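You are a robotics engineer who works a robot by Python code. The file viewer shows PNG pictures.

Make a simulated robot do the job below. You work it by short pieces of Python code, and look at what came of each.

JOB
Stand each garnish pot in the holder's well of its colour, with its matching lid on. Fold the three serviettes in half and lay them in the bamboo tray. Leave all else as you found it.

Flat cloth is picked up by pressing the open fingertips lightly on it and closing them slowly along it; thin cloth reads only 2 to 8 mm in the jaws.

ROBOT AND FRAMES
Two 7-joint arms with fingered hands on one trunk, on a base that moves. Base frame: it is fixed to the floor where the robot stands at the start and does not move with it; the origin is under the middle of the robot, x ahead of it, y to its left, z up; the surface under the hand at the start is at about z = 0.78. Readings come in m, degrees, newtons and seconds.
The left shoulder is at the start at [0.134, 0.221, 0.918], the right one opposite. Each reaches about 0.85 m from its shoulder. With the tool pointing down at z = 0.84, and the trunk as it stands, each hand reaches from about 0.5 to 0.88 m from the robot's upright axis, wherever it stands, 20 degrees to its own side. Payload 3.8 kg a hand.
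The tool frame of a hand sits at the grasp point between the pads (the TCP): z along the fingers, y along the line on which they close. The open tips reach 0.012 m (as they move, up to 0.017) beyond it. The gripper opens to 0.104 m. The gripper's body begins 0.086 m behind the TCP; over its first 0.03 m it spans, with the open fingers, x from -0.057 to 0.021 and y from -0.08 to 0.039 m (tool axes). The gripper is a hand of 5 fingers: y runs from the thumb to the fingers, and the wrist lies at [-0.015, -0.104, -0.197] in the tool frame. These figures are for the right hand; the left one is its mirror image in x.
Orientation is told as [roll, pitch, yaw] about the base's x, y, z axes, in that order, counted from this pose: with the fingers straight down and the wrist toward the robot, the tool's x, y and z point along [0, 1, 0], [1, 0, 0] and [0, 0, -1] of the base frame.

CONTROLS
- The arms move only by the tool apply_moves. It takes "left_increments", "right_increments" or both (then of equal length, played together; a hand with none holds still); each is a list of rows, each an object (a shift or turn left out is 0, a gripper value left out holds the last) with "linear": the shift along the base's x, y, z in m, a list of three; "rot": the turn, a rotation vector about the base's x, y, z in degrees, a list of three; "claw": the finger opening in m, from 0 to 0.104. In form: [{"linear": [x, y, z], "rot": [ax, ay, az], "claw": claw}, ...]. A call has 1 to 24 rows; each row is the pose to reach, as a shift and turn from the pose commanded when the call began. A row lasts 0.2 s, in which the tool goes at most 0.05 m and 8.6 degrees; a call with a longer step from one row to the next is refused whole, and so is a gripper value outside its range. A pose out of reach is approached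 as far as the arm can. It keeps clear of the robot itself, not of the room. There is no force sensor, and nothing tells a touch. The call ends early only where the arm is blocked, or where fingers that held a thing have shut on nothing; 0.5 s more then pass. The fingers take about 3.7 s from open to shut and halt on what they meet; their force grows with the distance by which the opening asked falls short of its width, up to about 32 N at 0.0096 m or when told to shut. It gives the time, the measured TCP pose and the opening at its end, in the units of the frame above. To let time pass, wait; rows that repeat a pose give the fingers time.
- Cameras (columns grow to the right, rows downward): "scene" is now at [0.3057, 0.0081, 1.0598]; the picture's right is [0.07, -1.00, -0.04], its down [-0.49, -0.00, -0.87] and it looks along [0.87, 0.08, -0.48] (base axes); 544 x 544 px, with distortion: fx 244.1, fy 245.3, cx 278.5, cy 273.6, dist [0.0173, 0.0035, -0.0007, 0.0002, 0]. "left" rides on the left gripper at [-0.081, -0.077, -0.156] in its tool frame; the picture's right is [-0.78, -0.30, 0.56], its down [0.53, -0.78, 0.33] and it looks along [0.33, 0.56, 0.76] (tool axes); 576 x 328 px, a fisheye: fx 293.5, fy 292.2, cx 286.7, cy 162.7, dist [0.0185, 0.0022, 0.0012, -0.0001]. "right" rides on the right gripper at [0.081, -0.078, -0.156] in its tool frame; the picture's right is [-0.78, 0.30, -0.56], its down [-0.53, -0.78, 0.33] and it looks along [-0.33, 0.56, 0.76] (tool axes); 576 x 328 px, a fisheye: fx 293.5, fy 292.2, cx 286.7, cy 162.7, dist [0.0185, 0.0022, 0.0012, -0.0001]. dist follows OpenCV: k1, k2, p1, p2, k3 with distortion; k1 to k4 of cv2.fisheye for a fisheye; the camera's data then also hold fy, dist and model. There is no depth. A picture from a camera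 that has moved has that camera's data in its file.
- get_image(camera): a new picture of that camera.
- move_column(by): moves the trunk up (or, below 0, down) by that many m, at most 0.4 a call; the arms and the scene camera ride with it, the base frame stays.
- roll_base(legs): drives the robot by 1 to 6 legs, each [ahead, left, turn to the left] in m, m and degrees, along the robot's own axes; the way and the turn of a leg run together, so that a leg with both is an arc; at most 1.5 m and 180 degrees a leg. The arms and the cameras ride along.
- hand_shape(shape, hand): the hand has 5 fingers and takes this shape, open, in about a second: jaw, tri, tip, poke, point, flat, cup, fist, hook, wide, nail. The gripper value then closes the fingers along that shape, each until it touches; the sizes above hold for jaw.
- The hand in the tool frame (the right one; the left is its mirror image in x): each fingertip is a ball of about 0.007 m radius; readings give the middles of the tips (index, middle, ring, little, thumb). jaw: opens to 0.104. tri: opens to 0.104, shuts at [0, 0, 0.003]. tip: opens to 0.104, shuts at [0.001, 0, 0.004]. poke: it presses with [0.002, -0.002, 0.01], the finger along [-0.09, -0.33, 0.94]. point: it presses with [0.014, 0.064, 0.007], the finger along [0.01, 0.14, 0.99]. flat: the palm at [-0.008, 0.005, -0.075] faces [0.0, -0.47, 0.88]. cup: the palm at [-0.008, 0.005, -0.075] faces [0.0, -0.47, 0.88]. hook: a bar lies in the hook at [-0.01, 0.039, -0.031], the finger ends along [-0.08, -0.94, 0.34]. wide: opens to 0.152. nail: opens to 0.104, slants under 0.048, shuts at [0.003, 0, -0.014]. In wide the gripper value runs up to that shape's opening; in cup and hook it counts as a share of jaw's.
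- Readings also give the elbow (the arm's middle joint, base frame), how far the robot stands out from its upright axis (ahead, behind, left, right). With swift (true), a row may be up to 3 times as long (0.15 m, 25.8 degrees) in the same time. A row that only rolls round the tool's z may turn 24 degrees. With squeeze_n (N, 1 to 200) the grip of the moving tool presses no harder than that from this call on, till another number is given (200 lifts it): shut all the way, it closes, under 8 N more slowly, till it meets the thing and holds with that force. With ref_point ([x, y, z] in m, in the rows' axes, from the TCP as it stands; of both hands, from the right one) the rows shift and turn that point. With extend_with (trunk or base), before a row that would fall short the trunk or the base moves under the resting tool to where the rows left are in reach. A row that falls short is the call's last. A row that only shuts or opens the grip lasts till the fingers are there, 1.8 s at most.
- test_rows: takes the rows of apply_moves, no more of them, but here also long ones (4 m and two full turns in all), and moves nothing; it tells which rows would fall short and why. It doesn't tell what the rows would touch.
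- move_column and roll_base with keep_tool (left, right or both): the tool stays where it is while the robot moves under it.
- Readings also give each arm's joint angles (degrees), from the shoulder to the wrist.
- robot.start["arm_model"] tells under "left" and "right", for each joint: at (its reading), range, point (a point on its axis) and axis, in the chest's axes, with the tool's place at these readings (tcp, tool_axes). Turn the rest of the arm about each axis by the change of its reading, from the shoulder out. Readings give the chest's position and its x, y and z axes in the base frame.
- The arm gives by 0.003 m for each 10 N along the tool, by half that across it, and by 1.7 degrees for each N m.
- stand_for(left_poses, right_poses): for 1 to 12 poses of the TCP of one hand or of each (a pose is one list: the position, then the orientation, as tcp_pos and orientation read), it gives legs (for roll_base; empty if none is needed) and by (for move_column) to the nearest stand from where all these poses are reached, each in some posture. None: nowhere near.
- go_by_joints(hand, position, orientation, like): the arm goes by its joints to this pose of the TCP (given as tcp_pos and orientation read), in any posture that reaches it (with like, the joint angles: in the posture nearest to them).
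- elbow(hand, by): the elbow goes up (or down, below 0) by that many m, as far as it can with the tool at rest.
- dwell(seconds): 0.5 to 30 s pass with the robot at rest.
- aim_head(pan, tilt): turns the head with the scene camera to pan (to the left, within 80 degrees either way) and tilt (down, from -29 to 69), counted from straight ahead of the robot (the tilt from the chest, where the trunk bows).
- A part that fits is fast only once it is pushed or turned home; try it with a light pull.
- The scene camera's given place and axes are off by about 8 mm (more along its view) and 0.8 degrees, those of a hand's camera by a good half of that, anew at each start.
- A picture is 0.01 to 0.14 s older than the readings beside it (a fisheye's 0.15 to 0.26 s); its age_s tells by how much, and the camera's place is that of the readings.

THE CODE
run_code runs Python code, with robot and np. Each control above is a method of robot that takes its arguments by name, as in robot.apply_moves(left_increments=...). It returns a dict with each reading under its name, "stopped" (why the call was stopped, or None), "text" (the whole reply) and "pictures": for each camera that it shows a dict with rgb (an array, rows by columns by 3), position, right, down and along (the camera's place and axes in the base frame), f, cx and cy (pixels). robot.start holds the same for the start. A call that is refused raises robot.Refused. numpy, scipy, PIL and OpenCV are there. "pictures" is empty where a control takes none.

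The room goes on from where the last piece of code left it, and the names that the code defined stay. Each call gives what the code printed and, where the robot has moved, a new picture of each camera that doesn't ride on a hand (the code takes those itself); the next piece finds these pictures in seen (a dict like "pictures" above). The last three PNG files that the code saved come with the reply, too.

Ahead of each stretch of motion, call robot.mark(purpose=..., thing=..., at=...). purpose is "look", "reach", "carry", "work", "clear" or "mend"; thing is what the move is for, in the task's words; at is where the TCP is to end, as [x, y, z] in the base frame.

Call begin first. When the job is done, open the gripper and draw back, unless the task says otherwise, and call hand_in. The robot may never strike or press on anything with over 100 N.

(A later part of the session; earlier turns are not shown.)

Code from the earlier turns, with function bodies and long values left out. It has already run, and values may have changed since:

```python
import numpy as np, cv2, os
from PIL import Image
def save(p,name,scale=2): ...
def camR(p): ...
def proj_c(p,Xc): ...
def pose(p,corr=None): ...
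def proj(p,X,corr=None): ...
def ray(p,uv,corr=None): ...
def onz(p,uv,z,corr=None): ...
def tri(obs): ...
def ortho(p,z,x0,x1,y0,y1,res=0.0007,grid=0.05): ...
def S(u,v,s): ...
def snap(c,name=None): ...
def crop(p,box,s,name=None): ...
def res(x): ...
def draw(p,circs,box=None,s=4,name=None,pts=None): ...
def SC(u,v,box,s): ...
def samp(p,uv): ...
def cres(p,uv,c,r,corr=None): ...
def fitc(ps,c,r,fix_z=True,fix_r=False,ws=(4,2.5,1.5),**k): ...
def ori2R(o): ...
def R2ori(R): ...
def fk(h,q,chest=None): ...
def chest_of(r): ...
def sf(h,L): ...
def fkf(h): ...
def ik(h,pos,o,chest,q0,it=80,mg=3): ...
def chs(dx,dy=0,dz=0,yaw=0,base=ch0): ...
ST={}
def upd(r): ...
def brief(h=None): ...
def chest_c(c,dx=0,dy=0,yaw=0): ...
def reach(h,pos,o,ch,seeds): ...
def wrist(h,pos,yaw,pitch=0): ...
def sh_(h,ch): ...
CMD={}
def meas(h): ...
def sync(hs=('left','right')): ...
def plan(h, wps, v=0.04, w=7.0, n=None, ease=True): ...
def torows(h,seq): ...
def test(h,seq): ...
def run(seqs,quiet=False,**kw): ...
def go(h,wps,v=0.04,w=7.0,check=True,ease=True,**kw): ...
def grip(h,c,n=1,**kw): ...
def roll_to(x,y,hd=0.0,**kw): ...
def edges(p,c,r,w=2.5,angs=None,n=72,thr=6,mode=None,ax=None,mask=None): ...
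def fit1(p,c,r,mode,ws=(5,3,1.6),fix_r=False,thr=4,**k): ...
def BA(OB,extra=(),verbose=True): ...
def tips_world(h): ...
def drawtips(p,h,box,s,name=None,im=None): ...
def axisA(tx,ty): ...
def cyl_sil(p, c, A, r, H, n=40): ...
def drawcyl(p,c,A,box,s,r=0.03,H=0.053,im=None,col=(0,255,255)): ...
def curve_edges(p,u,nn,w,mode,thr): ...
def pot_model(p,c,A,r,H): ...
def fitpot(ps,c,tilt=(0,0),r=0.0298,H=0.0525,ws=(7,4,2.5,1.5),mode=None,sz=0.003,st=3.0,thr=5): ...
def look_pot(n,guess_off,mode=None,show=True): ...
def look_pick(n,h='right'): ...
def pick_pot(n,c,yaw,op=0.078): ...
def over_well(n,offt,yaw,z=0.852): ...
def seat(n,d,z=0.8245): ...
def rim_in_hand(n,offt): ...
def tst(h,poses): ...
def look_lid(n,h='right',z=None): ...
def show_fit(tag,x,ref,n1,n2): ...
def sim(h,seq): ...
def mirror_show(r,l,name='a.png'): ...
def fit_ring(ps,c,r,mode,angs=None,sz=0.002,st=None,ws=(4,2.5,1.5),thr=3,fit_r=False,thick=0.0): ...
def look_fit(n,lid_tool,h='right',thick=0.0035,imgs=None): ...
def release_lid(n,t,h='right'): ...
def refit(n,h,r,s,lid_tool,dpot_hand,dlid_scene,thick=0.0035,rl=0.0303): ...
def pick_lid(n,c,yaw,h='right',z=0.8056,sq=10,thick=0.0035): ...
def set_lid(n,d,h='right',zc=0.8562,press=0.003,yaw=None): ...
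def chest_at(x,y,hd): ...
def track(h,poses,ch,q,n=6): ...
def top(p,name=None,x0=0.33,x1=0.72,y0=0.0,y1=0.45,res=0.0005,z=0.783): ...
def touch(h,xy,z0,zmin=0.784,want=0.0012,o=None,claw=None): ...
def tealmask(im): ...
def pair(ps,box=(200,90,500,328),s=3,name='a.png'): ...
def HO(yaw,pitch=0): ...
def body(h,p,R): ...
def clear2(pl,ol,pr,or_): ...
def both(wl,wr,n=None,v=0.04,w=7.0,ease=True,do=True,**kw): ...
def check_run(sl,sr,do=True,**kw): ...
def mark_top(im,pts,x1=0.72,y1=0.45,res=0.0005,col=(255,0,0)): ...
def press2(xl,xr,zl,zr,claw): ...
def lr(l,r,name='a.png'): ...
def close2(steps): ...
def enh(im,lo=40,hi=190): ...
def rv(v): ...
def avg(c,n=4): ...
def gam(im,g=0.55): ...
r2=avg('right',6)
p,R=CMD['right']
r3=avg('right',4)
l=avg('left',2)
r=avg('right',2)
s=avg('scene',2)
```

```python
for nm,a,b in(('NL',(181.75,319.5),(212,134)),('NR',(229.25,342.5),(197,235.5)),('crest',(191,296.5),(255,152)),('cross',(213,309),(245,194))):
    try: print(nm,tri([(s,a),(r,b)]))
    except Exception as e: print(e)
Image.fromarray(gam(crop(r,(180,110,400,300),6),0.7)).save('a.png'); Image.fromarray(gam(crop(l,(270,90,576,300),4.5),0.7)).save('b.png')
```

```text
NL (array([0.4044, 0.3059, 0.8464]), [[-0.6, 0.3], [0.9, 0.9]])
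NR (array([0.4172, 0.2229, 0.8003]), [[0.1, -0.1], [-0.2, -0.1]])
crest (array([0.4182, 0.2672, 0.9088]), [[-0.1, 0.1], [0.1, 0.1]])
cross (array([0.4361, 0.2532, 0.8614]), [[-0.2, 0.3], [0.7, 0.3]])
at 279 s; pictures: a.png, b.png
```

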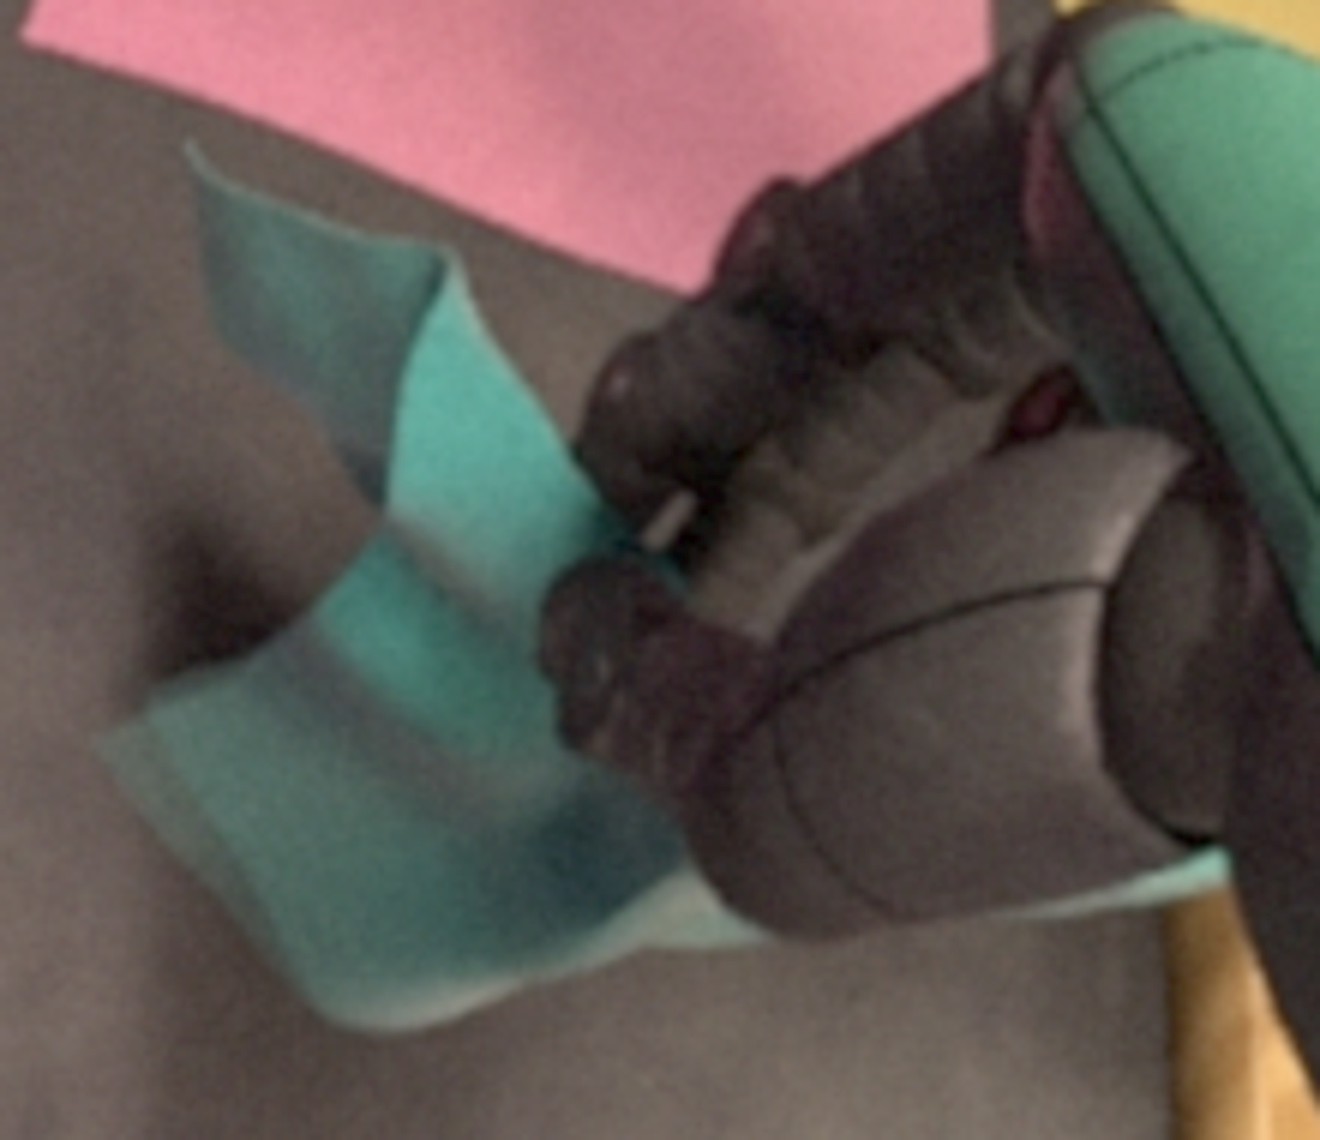

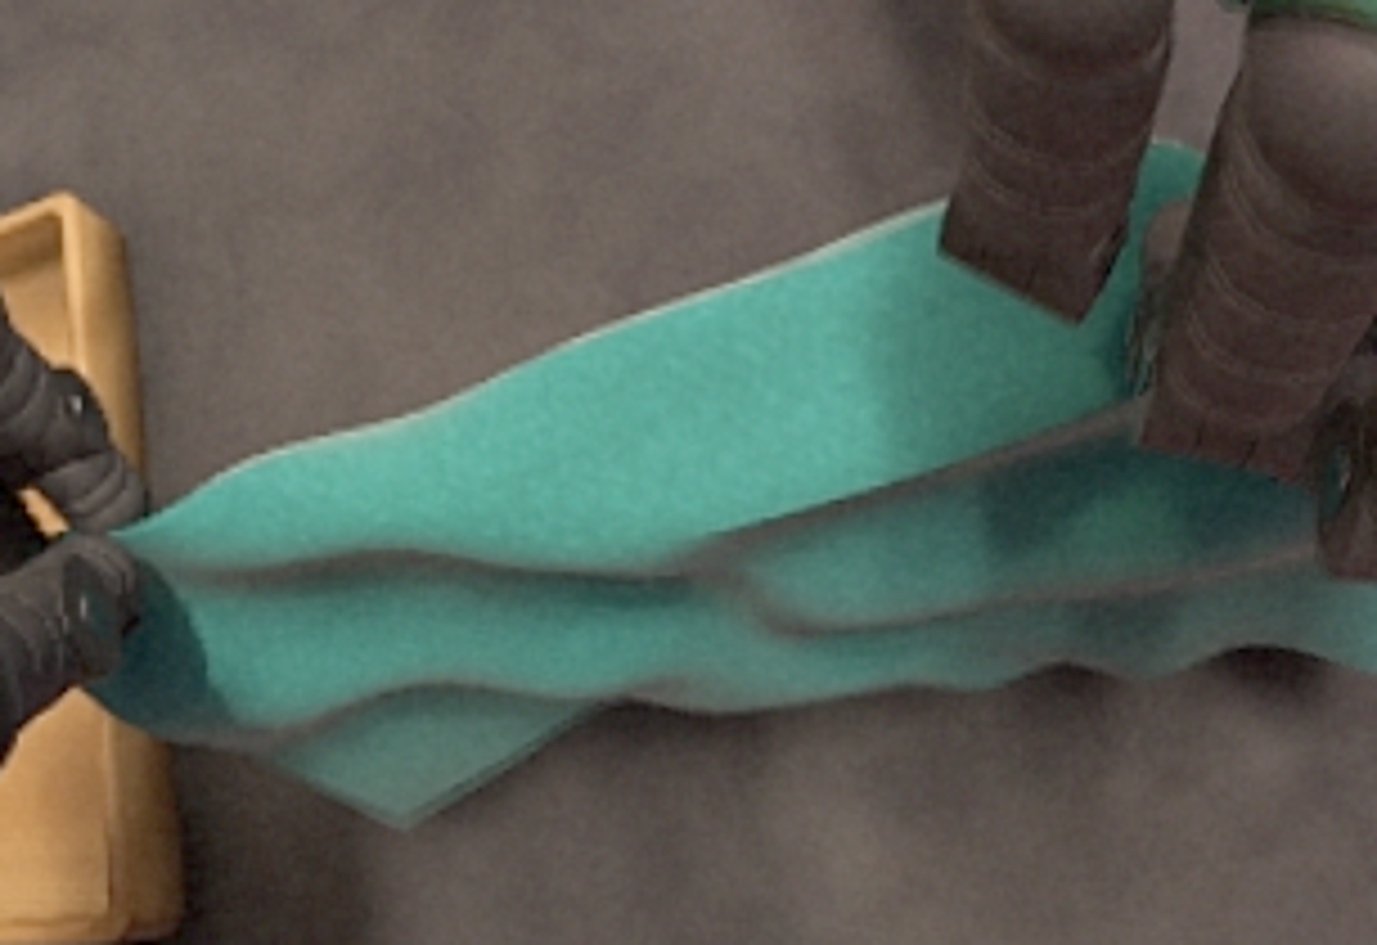

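```python
sync()
robot.mark(purpose='carry',thing='teal serviette',at=[0.515,0.19,0.937])
both([([0.70,0.19,0.937],HO(-58,8),None)],[([0.515,0.192,0.937],HO(55,4),None)],v=0.022,w=5)
s=snap('scene'); crop(s,(150,170,400,390),4,'a.png')
```

```text
rows 6 hand gap, shelf gap [0.028 0.156] elbow y 0.422 ['every row is in reach']
left [0.7002, 0.1901, 0.9369] [0.0, -7.7, -58.2] w 0.0037 err mm [ 0.2  0.1 -0.1] q [92.8, 50.0, -62.6, 72.9, 105.2, -70.4, -40.0] elb [0.3352, 0.3859, 1.0369] trunk -0.152 t 281.5
right [0.515, 0.1908, 0.9374] [0.0, -3.9, 55.0] w 0.0083 err mm [ 0.  -1.2  0.4] q [113.0, 1.5, -88.3, 89.0, -105.6, 58.5, -140.5] elb [0.4182, -0.241, 1.1109] trunk -0.152 t 281.5
at 282 s; pictures: scene, a.png
```

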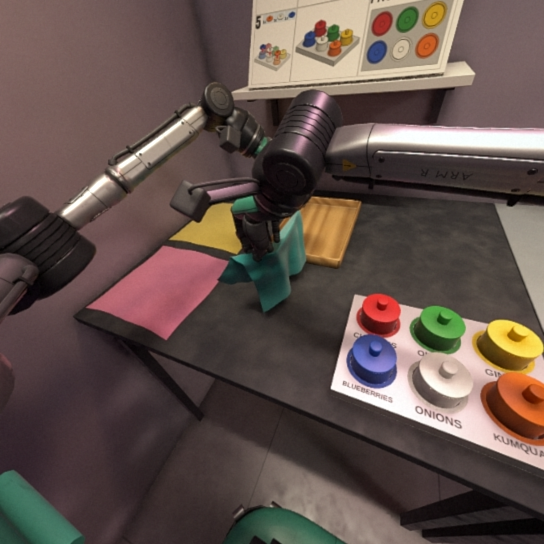

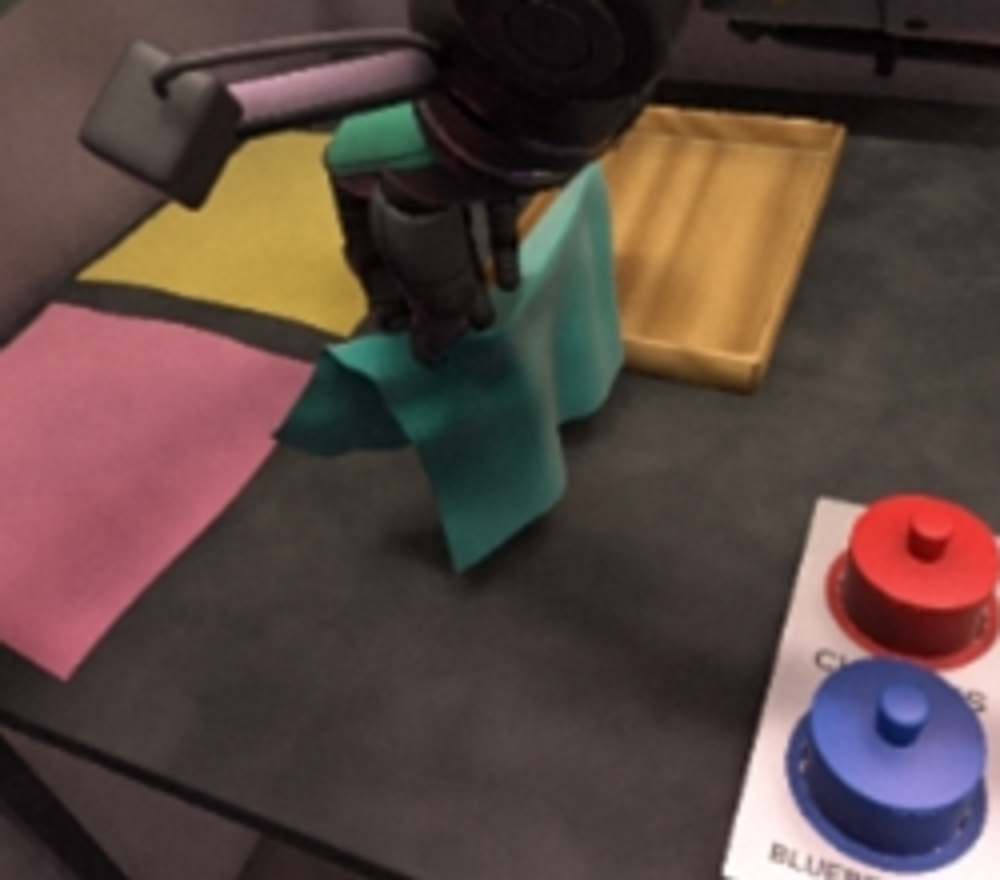

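```python
ch=chest_at(0.205,0.04,0)
PL=[('arr',[0.852,0.271,0.937],HO(-58,8)),('top',[0.935,0.268,0.928],HO(-55,33)),('mid',[0.935,0.215,0.88],HO(-55,24)),('low',[0.935,0.14,0.812],HO(-55,12))]
PR=[('arr',[0.667,0.272,0.937],HO(55,4)),('top',[0.75,0.268,0.928],HO(55,20)),('mid',[0.75,0.215,0.88],HO(55,15)),('low',[0.75,0.14,0.812],HO(55,10))]
track('left',PL,ch,np.array(ST['left_joint angles'])); track('right',PR,ch,np.array(ST['right_joint angles']))
for i in range(3):
    print([clear2(np.array(PL[i][1])*(1-f)+np.array(PL[i+1][1])*f,np.array(PL[i][2])*(1-f)+np.array(PL[i+1][2])*f,np.array(PR[i][1])*(1-f)+np.array(PR[i+1][1])*f,np.array(PR[i][2])*(1-f)+np.array(PR[i+1][2])*f) for f in(0,0.33,0.66,1)])
```

```text
arr          err 0.000 elbow y 0.472 (max 0.479) z 1.04 d 0.530 [ 92.  51. -63.  75. 105. -70. -39.]
top          err 0.000 elbow y 0.469 (max 0.477) z 1.00 d 0.579 [ 82.  42. -51.  54. 121. -57. -64.]
mid          err 0.000 elbow y 0.435 (max 0.450) z 0.99 d 0.574 [ 84.  37. -59.  57. 113. -53. -55.]
low          err 0.000 elbow y 0.412 (max 0.422) z 0.99 d 0.586 [ 87.  26. -69.  50. 102. -51. -45.]
arr          err 0.000 elbow y 0.000 (max 0.112) z 1.11 d 0.482 [ 113.    2.  -89.   90. -106.   58. -140.]
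top          err 0.000 elbow y 0.000 (max 0.112) z 1.08 d 0.490 [ 106.    8.  -90.   87. -120.   40. -140.]
mid          err 0.000 elbow y 0.000 (max 0.107) z 1.06 d 0.471 [ 104.   16.  -94.   93. -118.   40. -144.]
low          err 0.000 elbow y 0.000 (max 0.105) z 1.04 d 0.453 [ 100.   26.  -99.   98. -116.   37. -150.]
[(np.float64(0.028), np.float64(0.031)), (np.float64(0.024), np.float64(0.028)), (np.float64(0.027), np.float64(0.025)), (np.float64(0.034), np.float64(0.024))]
[(np.float64(0.034), np.float64(0.024)), (np.float64(0.032), np.float64(0.025)), (np.float64(0.028), np.float64(0.027)), (np.float64(0.025), np.float64(0.029))]
[(np.float64(0.025), np.float64(0.029)), (np.float64(0.023), np.float64(0.035)), (np.float64(0.023), np.float64(0.041)), (np.float64(0.026), np.float64(0.05))]
at 282 s; pictures: none, as the robot has not moved
```

```python
robot.mark(purpose='carry',thing='teal serviette',at=[0.667,0.272,0.937])
bx,by,bh=ST['robot x, y, heading']
r=upd(robot.roll_base(legs=[[0.12-bx,0.04-by,0],[0.083,0,0]])); sync(); brief()
s=snap('scene'); crop(s,(150,170,450,420),3.5,'a.png'); l=snap('left'); r=snap('right')
Image.fromarray(np.vstack([np.array(crop(l,(0,0,576,328),2)),np.array(crop(r,(0,0,576,328),2))])).save('b.png')
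```

```text
left [0.8507, 0.2721, 0.9365] [0.0, -7.7, -58.1] w 0.0037 jaw q [92.7, 50.1, -62.6, 73.1, 105.2, -70.3, -39.9] elb [0.4839, 0.4678, 1.037]
right [0.6658, 0.2729, 0.9363] [0.0, -3.9, 55.2] w 0.0083 jaw q [113.0, 1.4, -88.4, 89.0, -105.7, 58.4, -140.5] elb [0.5699, -0.1588, 1.111]
base [0.2022, 0.0442, 0.6] chest [0.2422, 0.0385, 1.0731] pitch 14.0 trunk [-0.151, 0.305] out [0.71, 0.36, 0.5, 0.33] t 285.0 stopped None
at 286 s; pictures: scene, a.png, b.png
```

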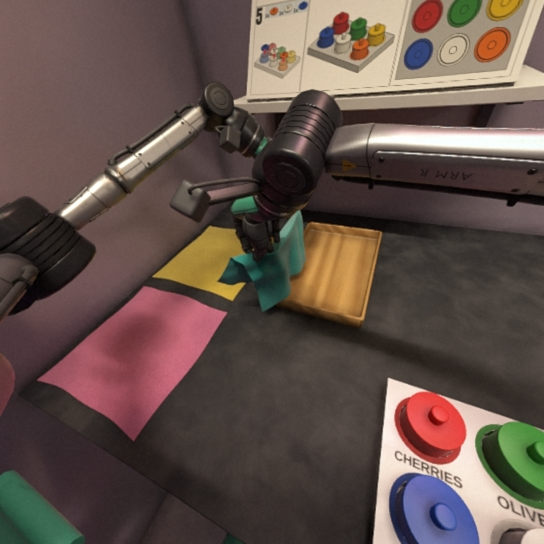

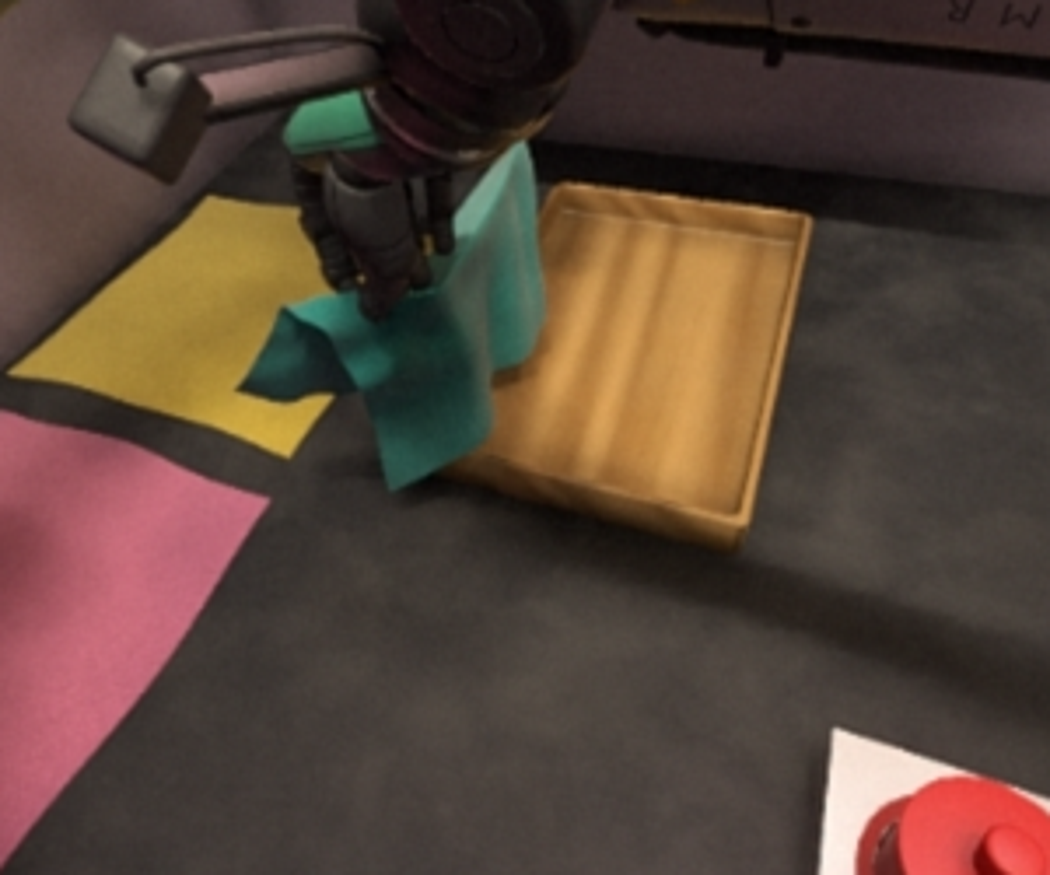

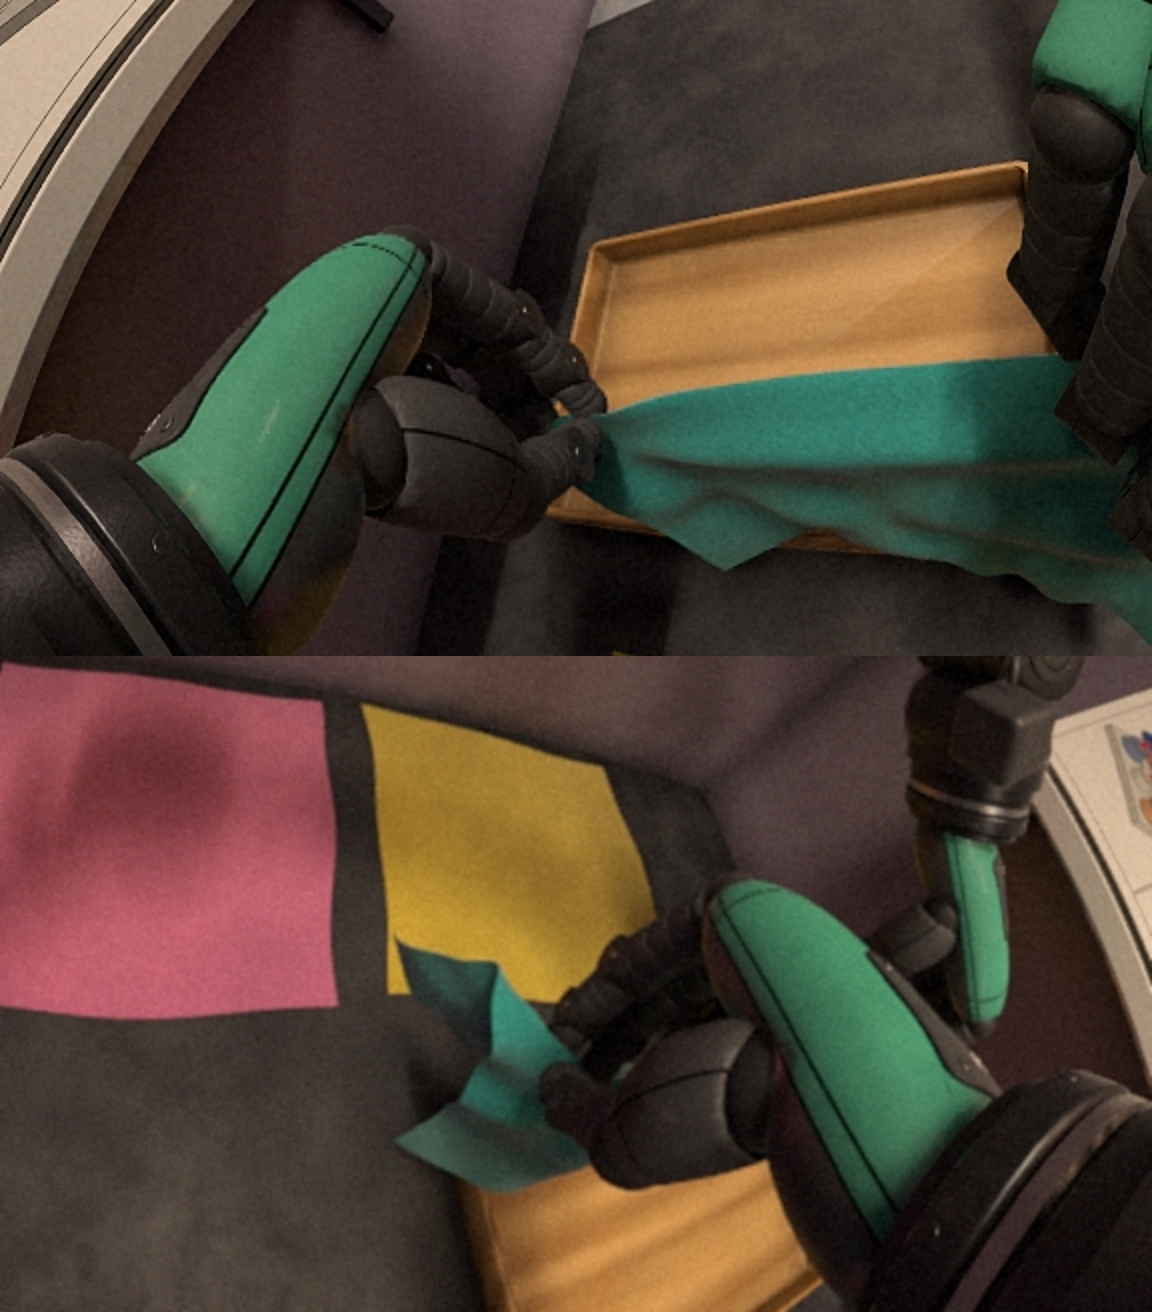

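```python
Image.fromarray(np.hstack([ortho(s,0.808,0.62,1.05,0.03,0.40,0.0006),ortho(l,0.805,0.62,1.05,0.03,0.40,0.0006),ortho(r,0.808,0.62,1.05,0.03,0.40,0.0006)])).save('a.png')
print(tri([(s,(150+238/3.5,170+390/3.5)),(r,(197.5,139))]), tri([(s,(150+392/3.5,170+491/3.5)),(r,(197,242))]))
print(tri([(s,(150+287/3.5,170+308/3.5)),(r,(248,153.5))]))
```

```text
(array([0.6397, 0.3583, 0.8702]), [[-0.4, 0.1], [0.6, 0.5]]) (array([0.6485, 0.2769, 0.8072]), [[-0.1, 0.1], [0.3, 0.2]])
(array([0.6518, 0.3186, 0.9279]), [[-0.6, 0.4], [1.5, 0.8]])
at 286 s; pictures: a.png
```

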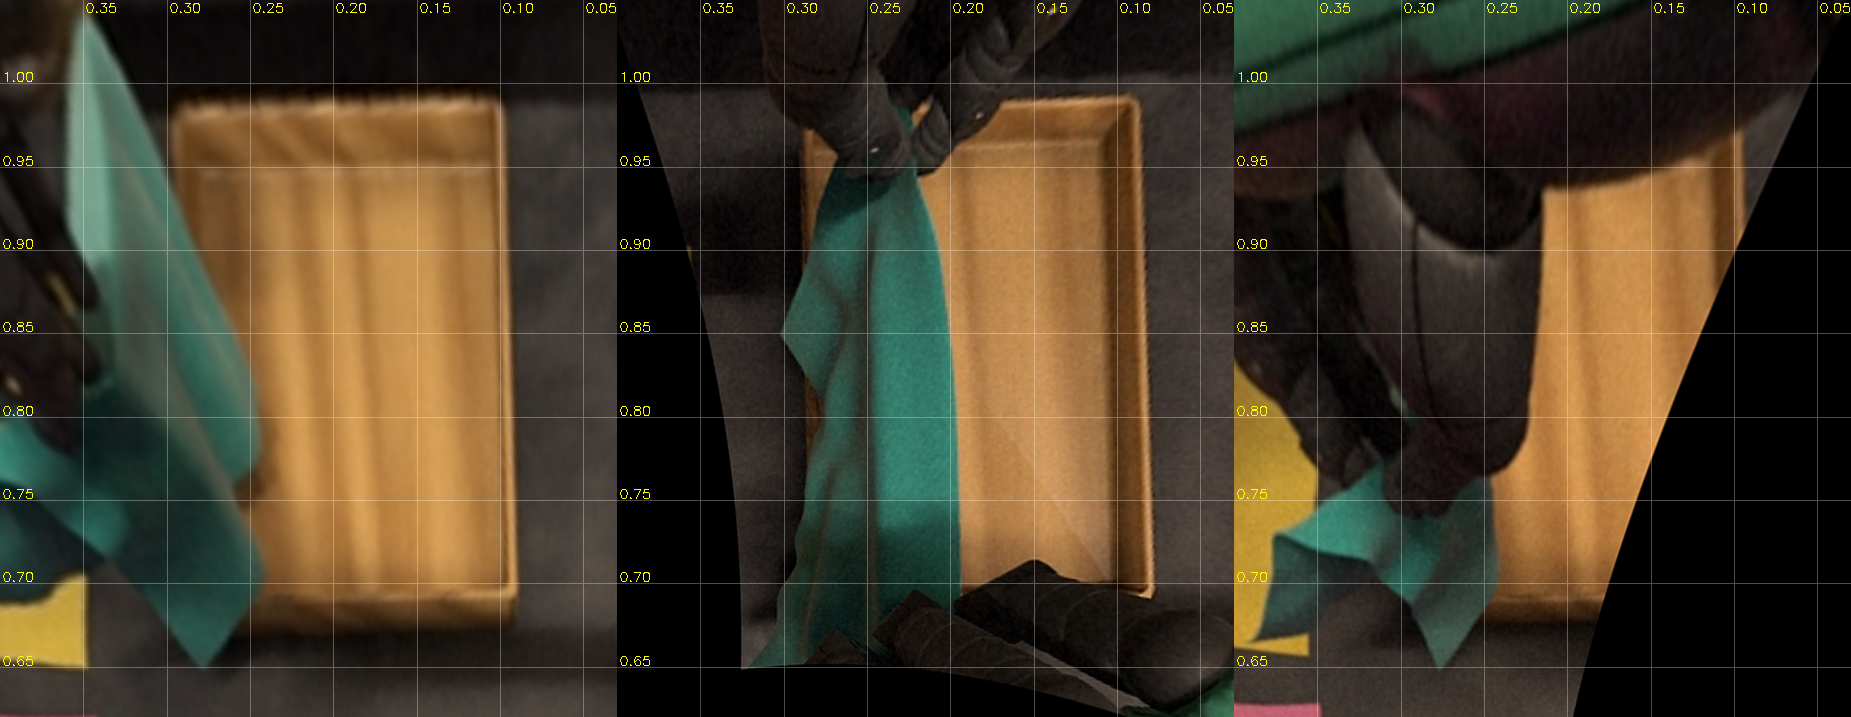

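```python
robot.mark(purpose='carry',thing='teal serviette',at=[0.75,0.135,0.81])
both([([0.895,0.268,0.938],HO(-56,26),None),([0.935,0.26,0.928],HO(-55,35),None),([0.936,0.238,0.906],HO(-55,31),None),([0.936,0.205,0.876],HO(-55,25),None)],
     [([0.710,0.269,0.948],HO(55,15),None),([0.750,0.26,0.940],HO(55,20),None),([0.750,0.238,0.908],HO(55,18),None),([0.750,0.205,0.876],HO(55,15),None)],v=0.016,w=5)
s=snap('scene'); crop(s,(200,170,450,400),4,'a.png'); l=snap('left'); r=snap('right')
Image.fromarray(np.vstack([np.array(crop(l,(0,0,576,328),2)),np.array(crop(r,(0,0,576,328),2))])).save('b.png')
```

```text
rows 13 hand gap, shelf gap [0.019 0.029] elbow y 0.479 ['every row is in reach']
left [0.9347, 0.2049, 0.8768] [0.0, -24.9, -55.0] w 0.0037 err mm [-1.3 -0.1  0.8] q [83.5, 35.5, -58.3, 55.3, 112.8, -52.4, -56.2] elb [0.5198, 0.41, 0.991] trunk -0.151 t 290.1
right [0.7495, 0.205, 0.8767] [0.1, -15.3, 55.1] w 0.0081 err mm [-0.5  0.   0.7] q [103.5, 17.4, -93.5, 93.4, -117.4, 39.2, -145.2] elb [0.5679, -0.24, 1.0609] trunk -0.151 t 290.1
at 292 s; pictures: scene, a.png, b.png
```

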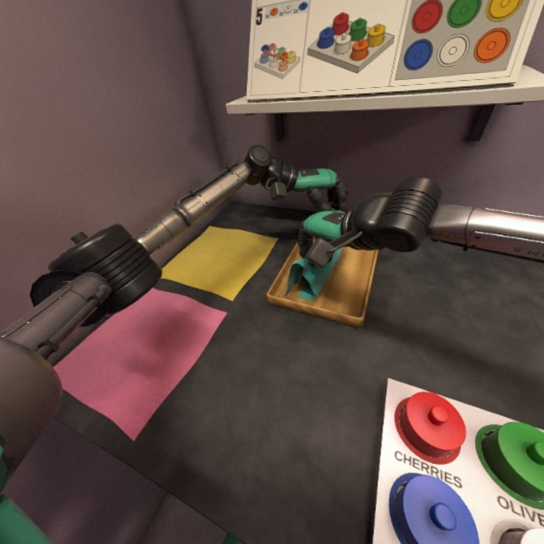

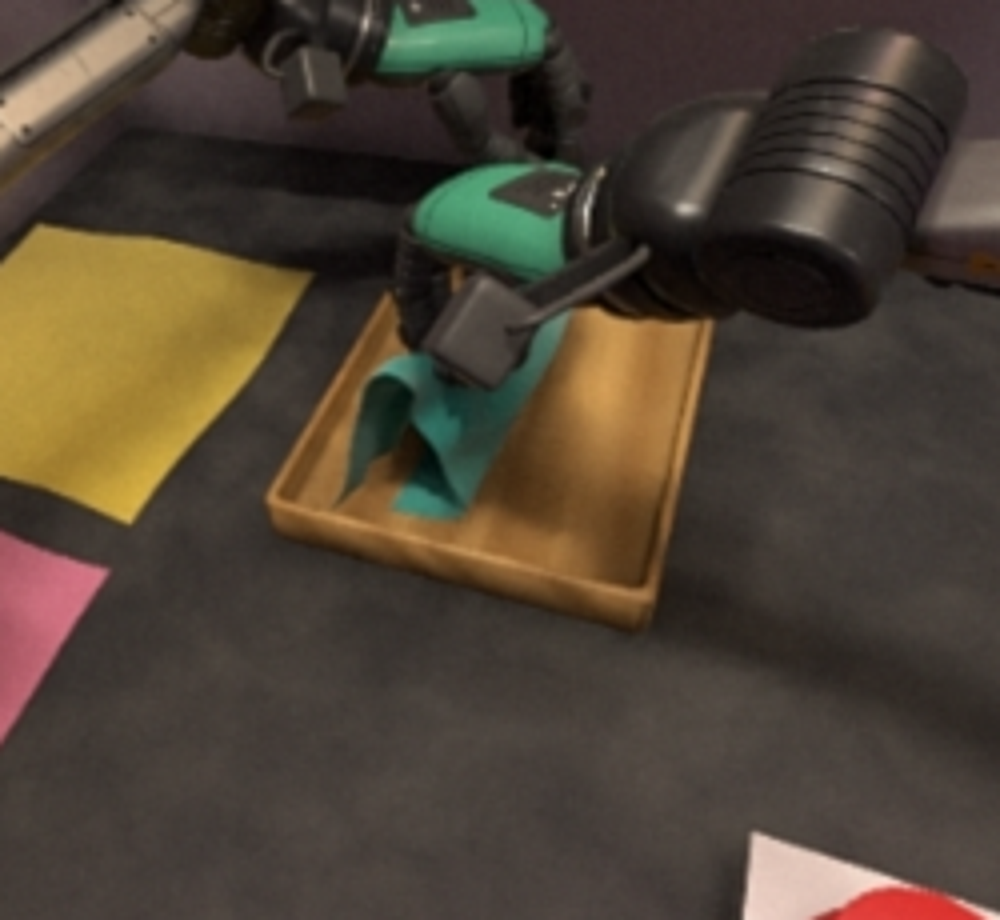

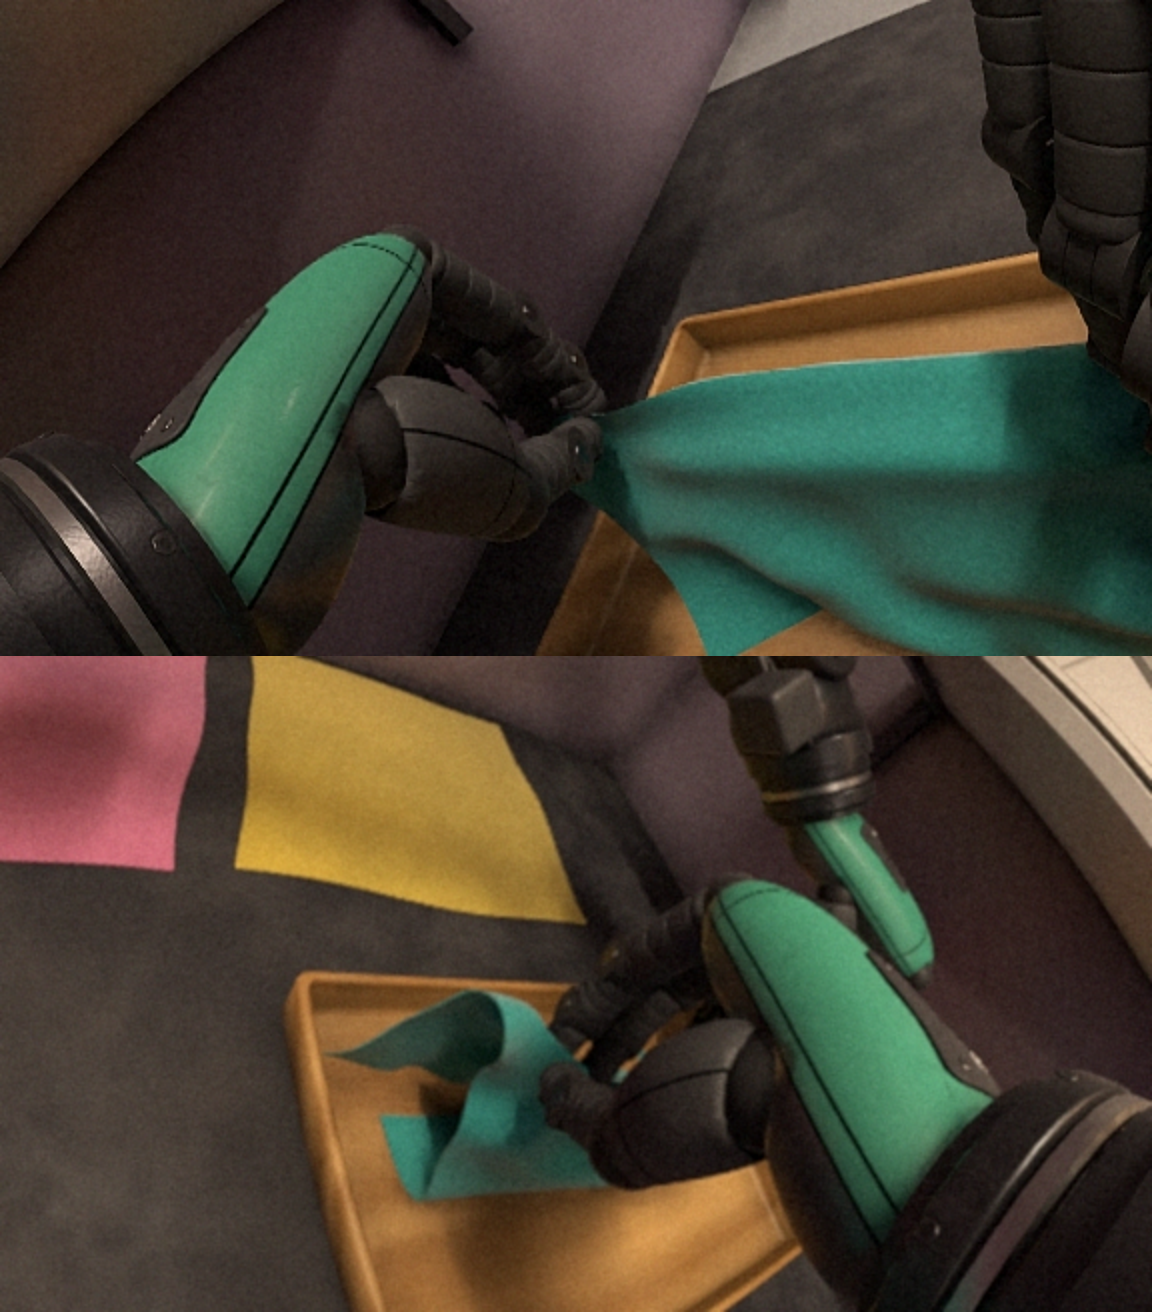

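```python
print(onz(r,(190.5,230.5),0.788),onz(r,(207,272),0.79),tri([(s,(200+393/4,170+510/4)),(r,(190.5,230.5))]),tri([(s,(200+335/4,170+507/4)),(r,(163,199.5))]))
Image.fromarray(np.hstack([ortho(s,0.788,0.62,1.05,0.03,0.40,0.0006),ortho(l,0.785,0.62,1.05,0.03,0.40,0.0006),ortho(r,0.788,0.62,1.05,0.03,0.40,0.0006)])).save('a.png')
```

```text
[0.7235 0.2296 0.788 ] [0.7279 0.1918 0.79  ] (array([0.7284, 0.2323, 0.778 ]), [[-0.3, -0.1], [0.1, 0.8]]) (array([0.6958, 0.2495, 0.8081]), [[0.1, 0.1], [0.0, -0.3]])
at 292 s; pictures: a.png
```

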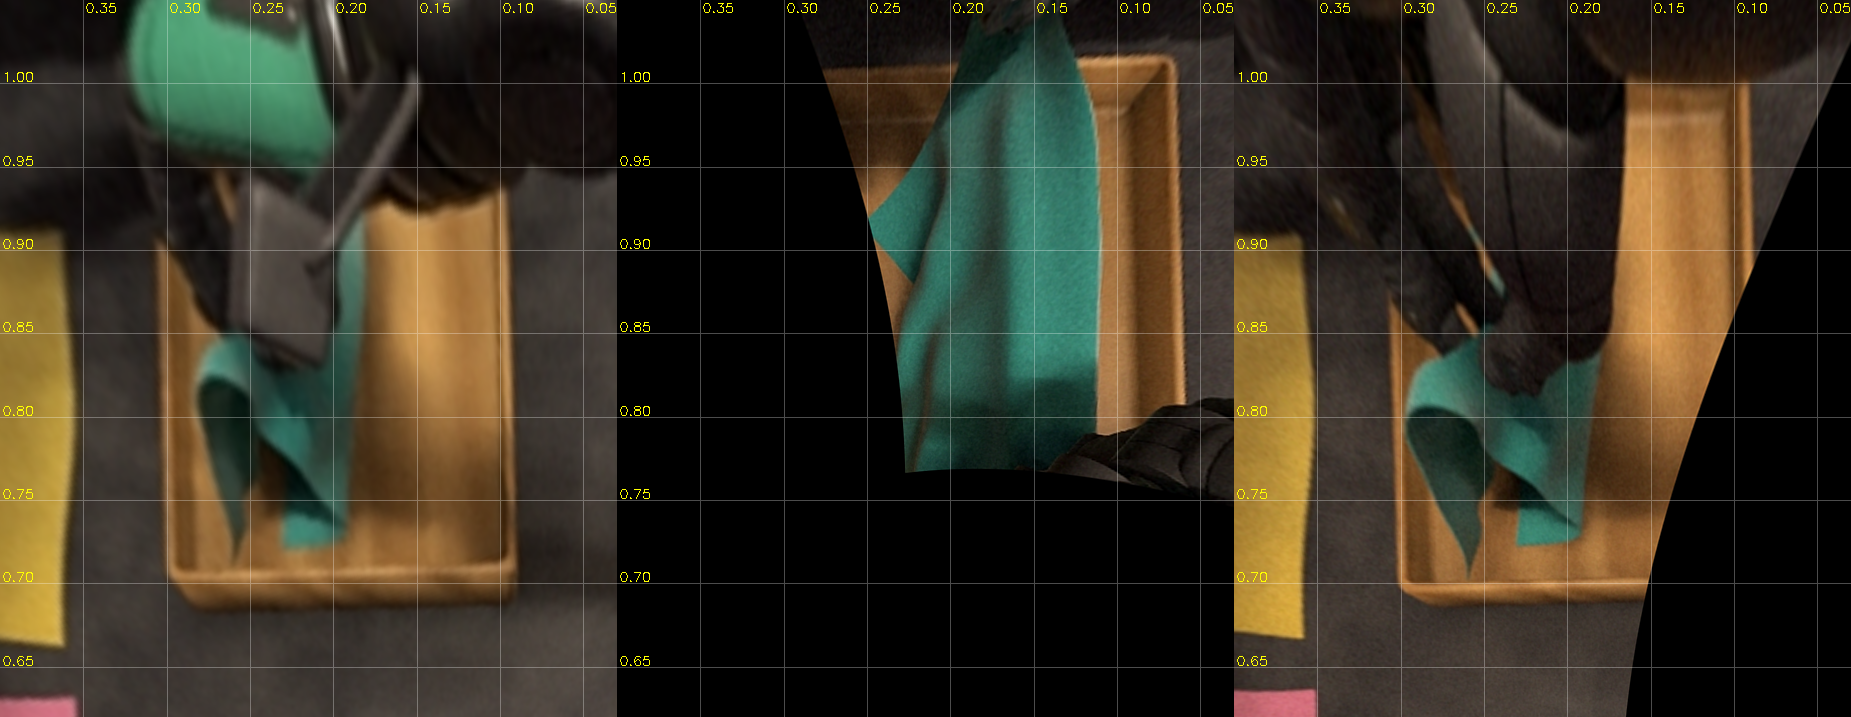

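```python
both([([0.936,0.165,0.843],HO(-55,19),None),([0.937,0.128,0.808],HO(-55,13),None)],
     [([0.750,0.165,0.843],HO(55,12),None),([0.750,0.128,0.809],HO(55,10),None)],v=0.014,w=5)
s=snap('scene'); crop(s,(200,170,450,400),4,'a.png'); l=snap('left'); r=snap('right')
Image.fromarray(np.vstack([np.array(crop(l,(0,0,576,328),2)),np.array(crop(r,(0,0,576,328),2))])).save('b.png')
def tv(s,l,r,name='c.png',z=0.79): Image.fromarray(np.hstack([ortho(p,z+dz,0.64,1.03,0.04,0.36,0.00052) for p,dz in((s,0),(l,-0.003),(r,0))])).save(name)
tv(s,l,r)
```

```text
rows 9 hand gap, shelf gap [0.022 0.036] elbow y 0.417 ['every row is in reach']
left [0.9357, 0.1276, 0.8088] [0.0, -12.9, -55.3] w 0.0037 err mm [-1.3 -0.4  0.8] q [86.1, 22.6, -67.0, 47.1, 101.1, -50.9, -46.7] elb [0.549, 0.3478, 0.9901] trunk -0.151 t 296.8
right [0.7489, 0.1279, 0.8094] [0.1, -10.0, 55.2] w 0.0081 err mm [-1.1 -0.1  0.4] q [99.9, 27.6, -98.1, 98.3, -115.2, 36.5, -152.2] elb [0.553, -0.291, 1.0409] trunk -0.151 t 296.8
at 297 s; pictures: scene, a.png, b.png, c.png
```

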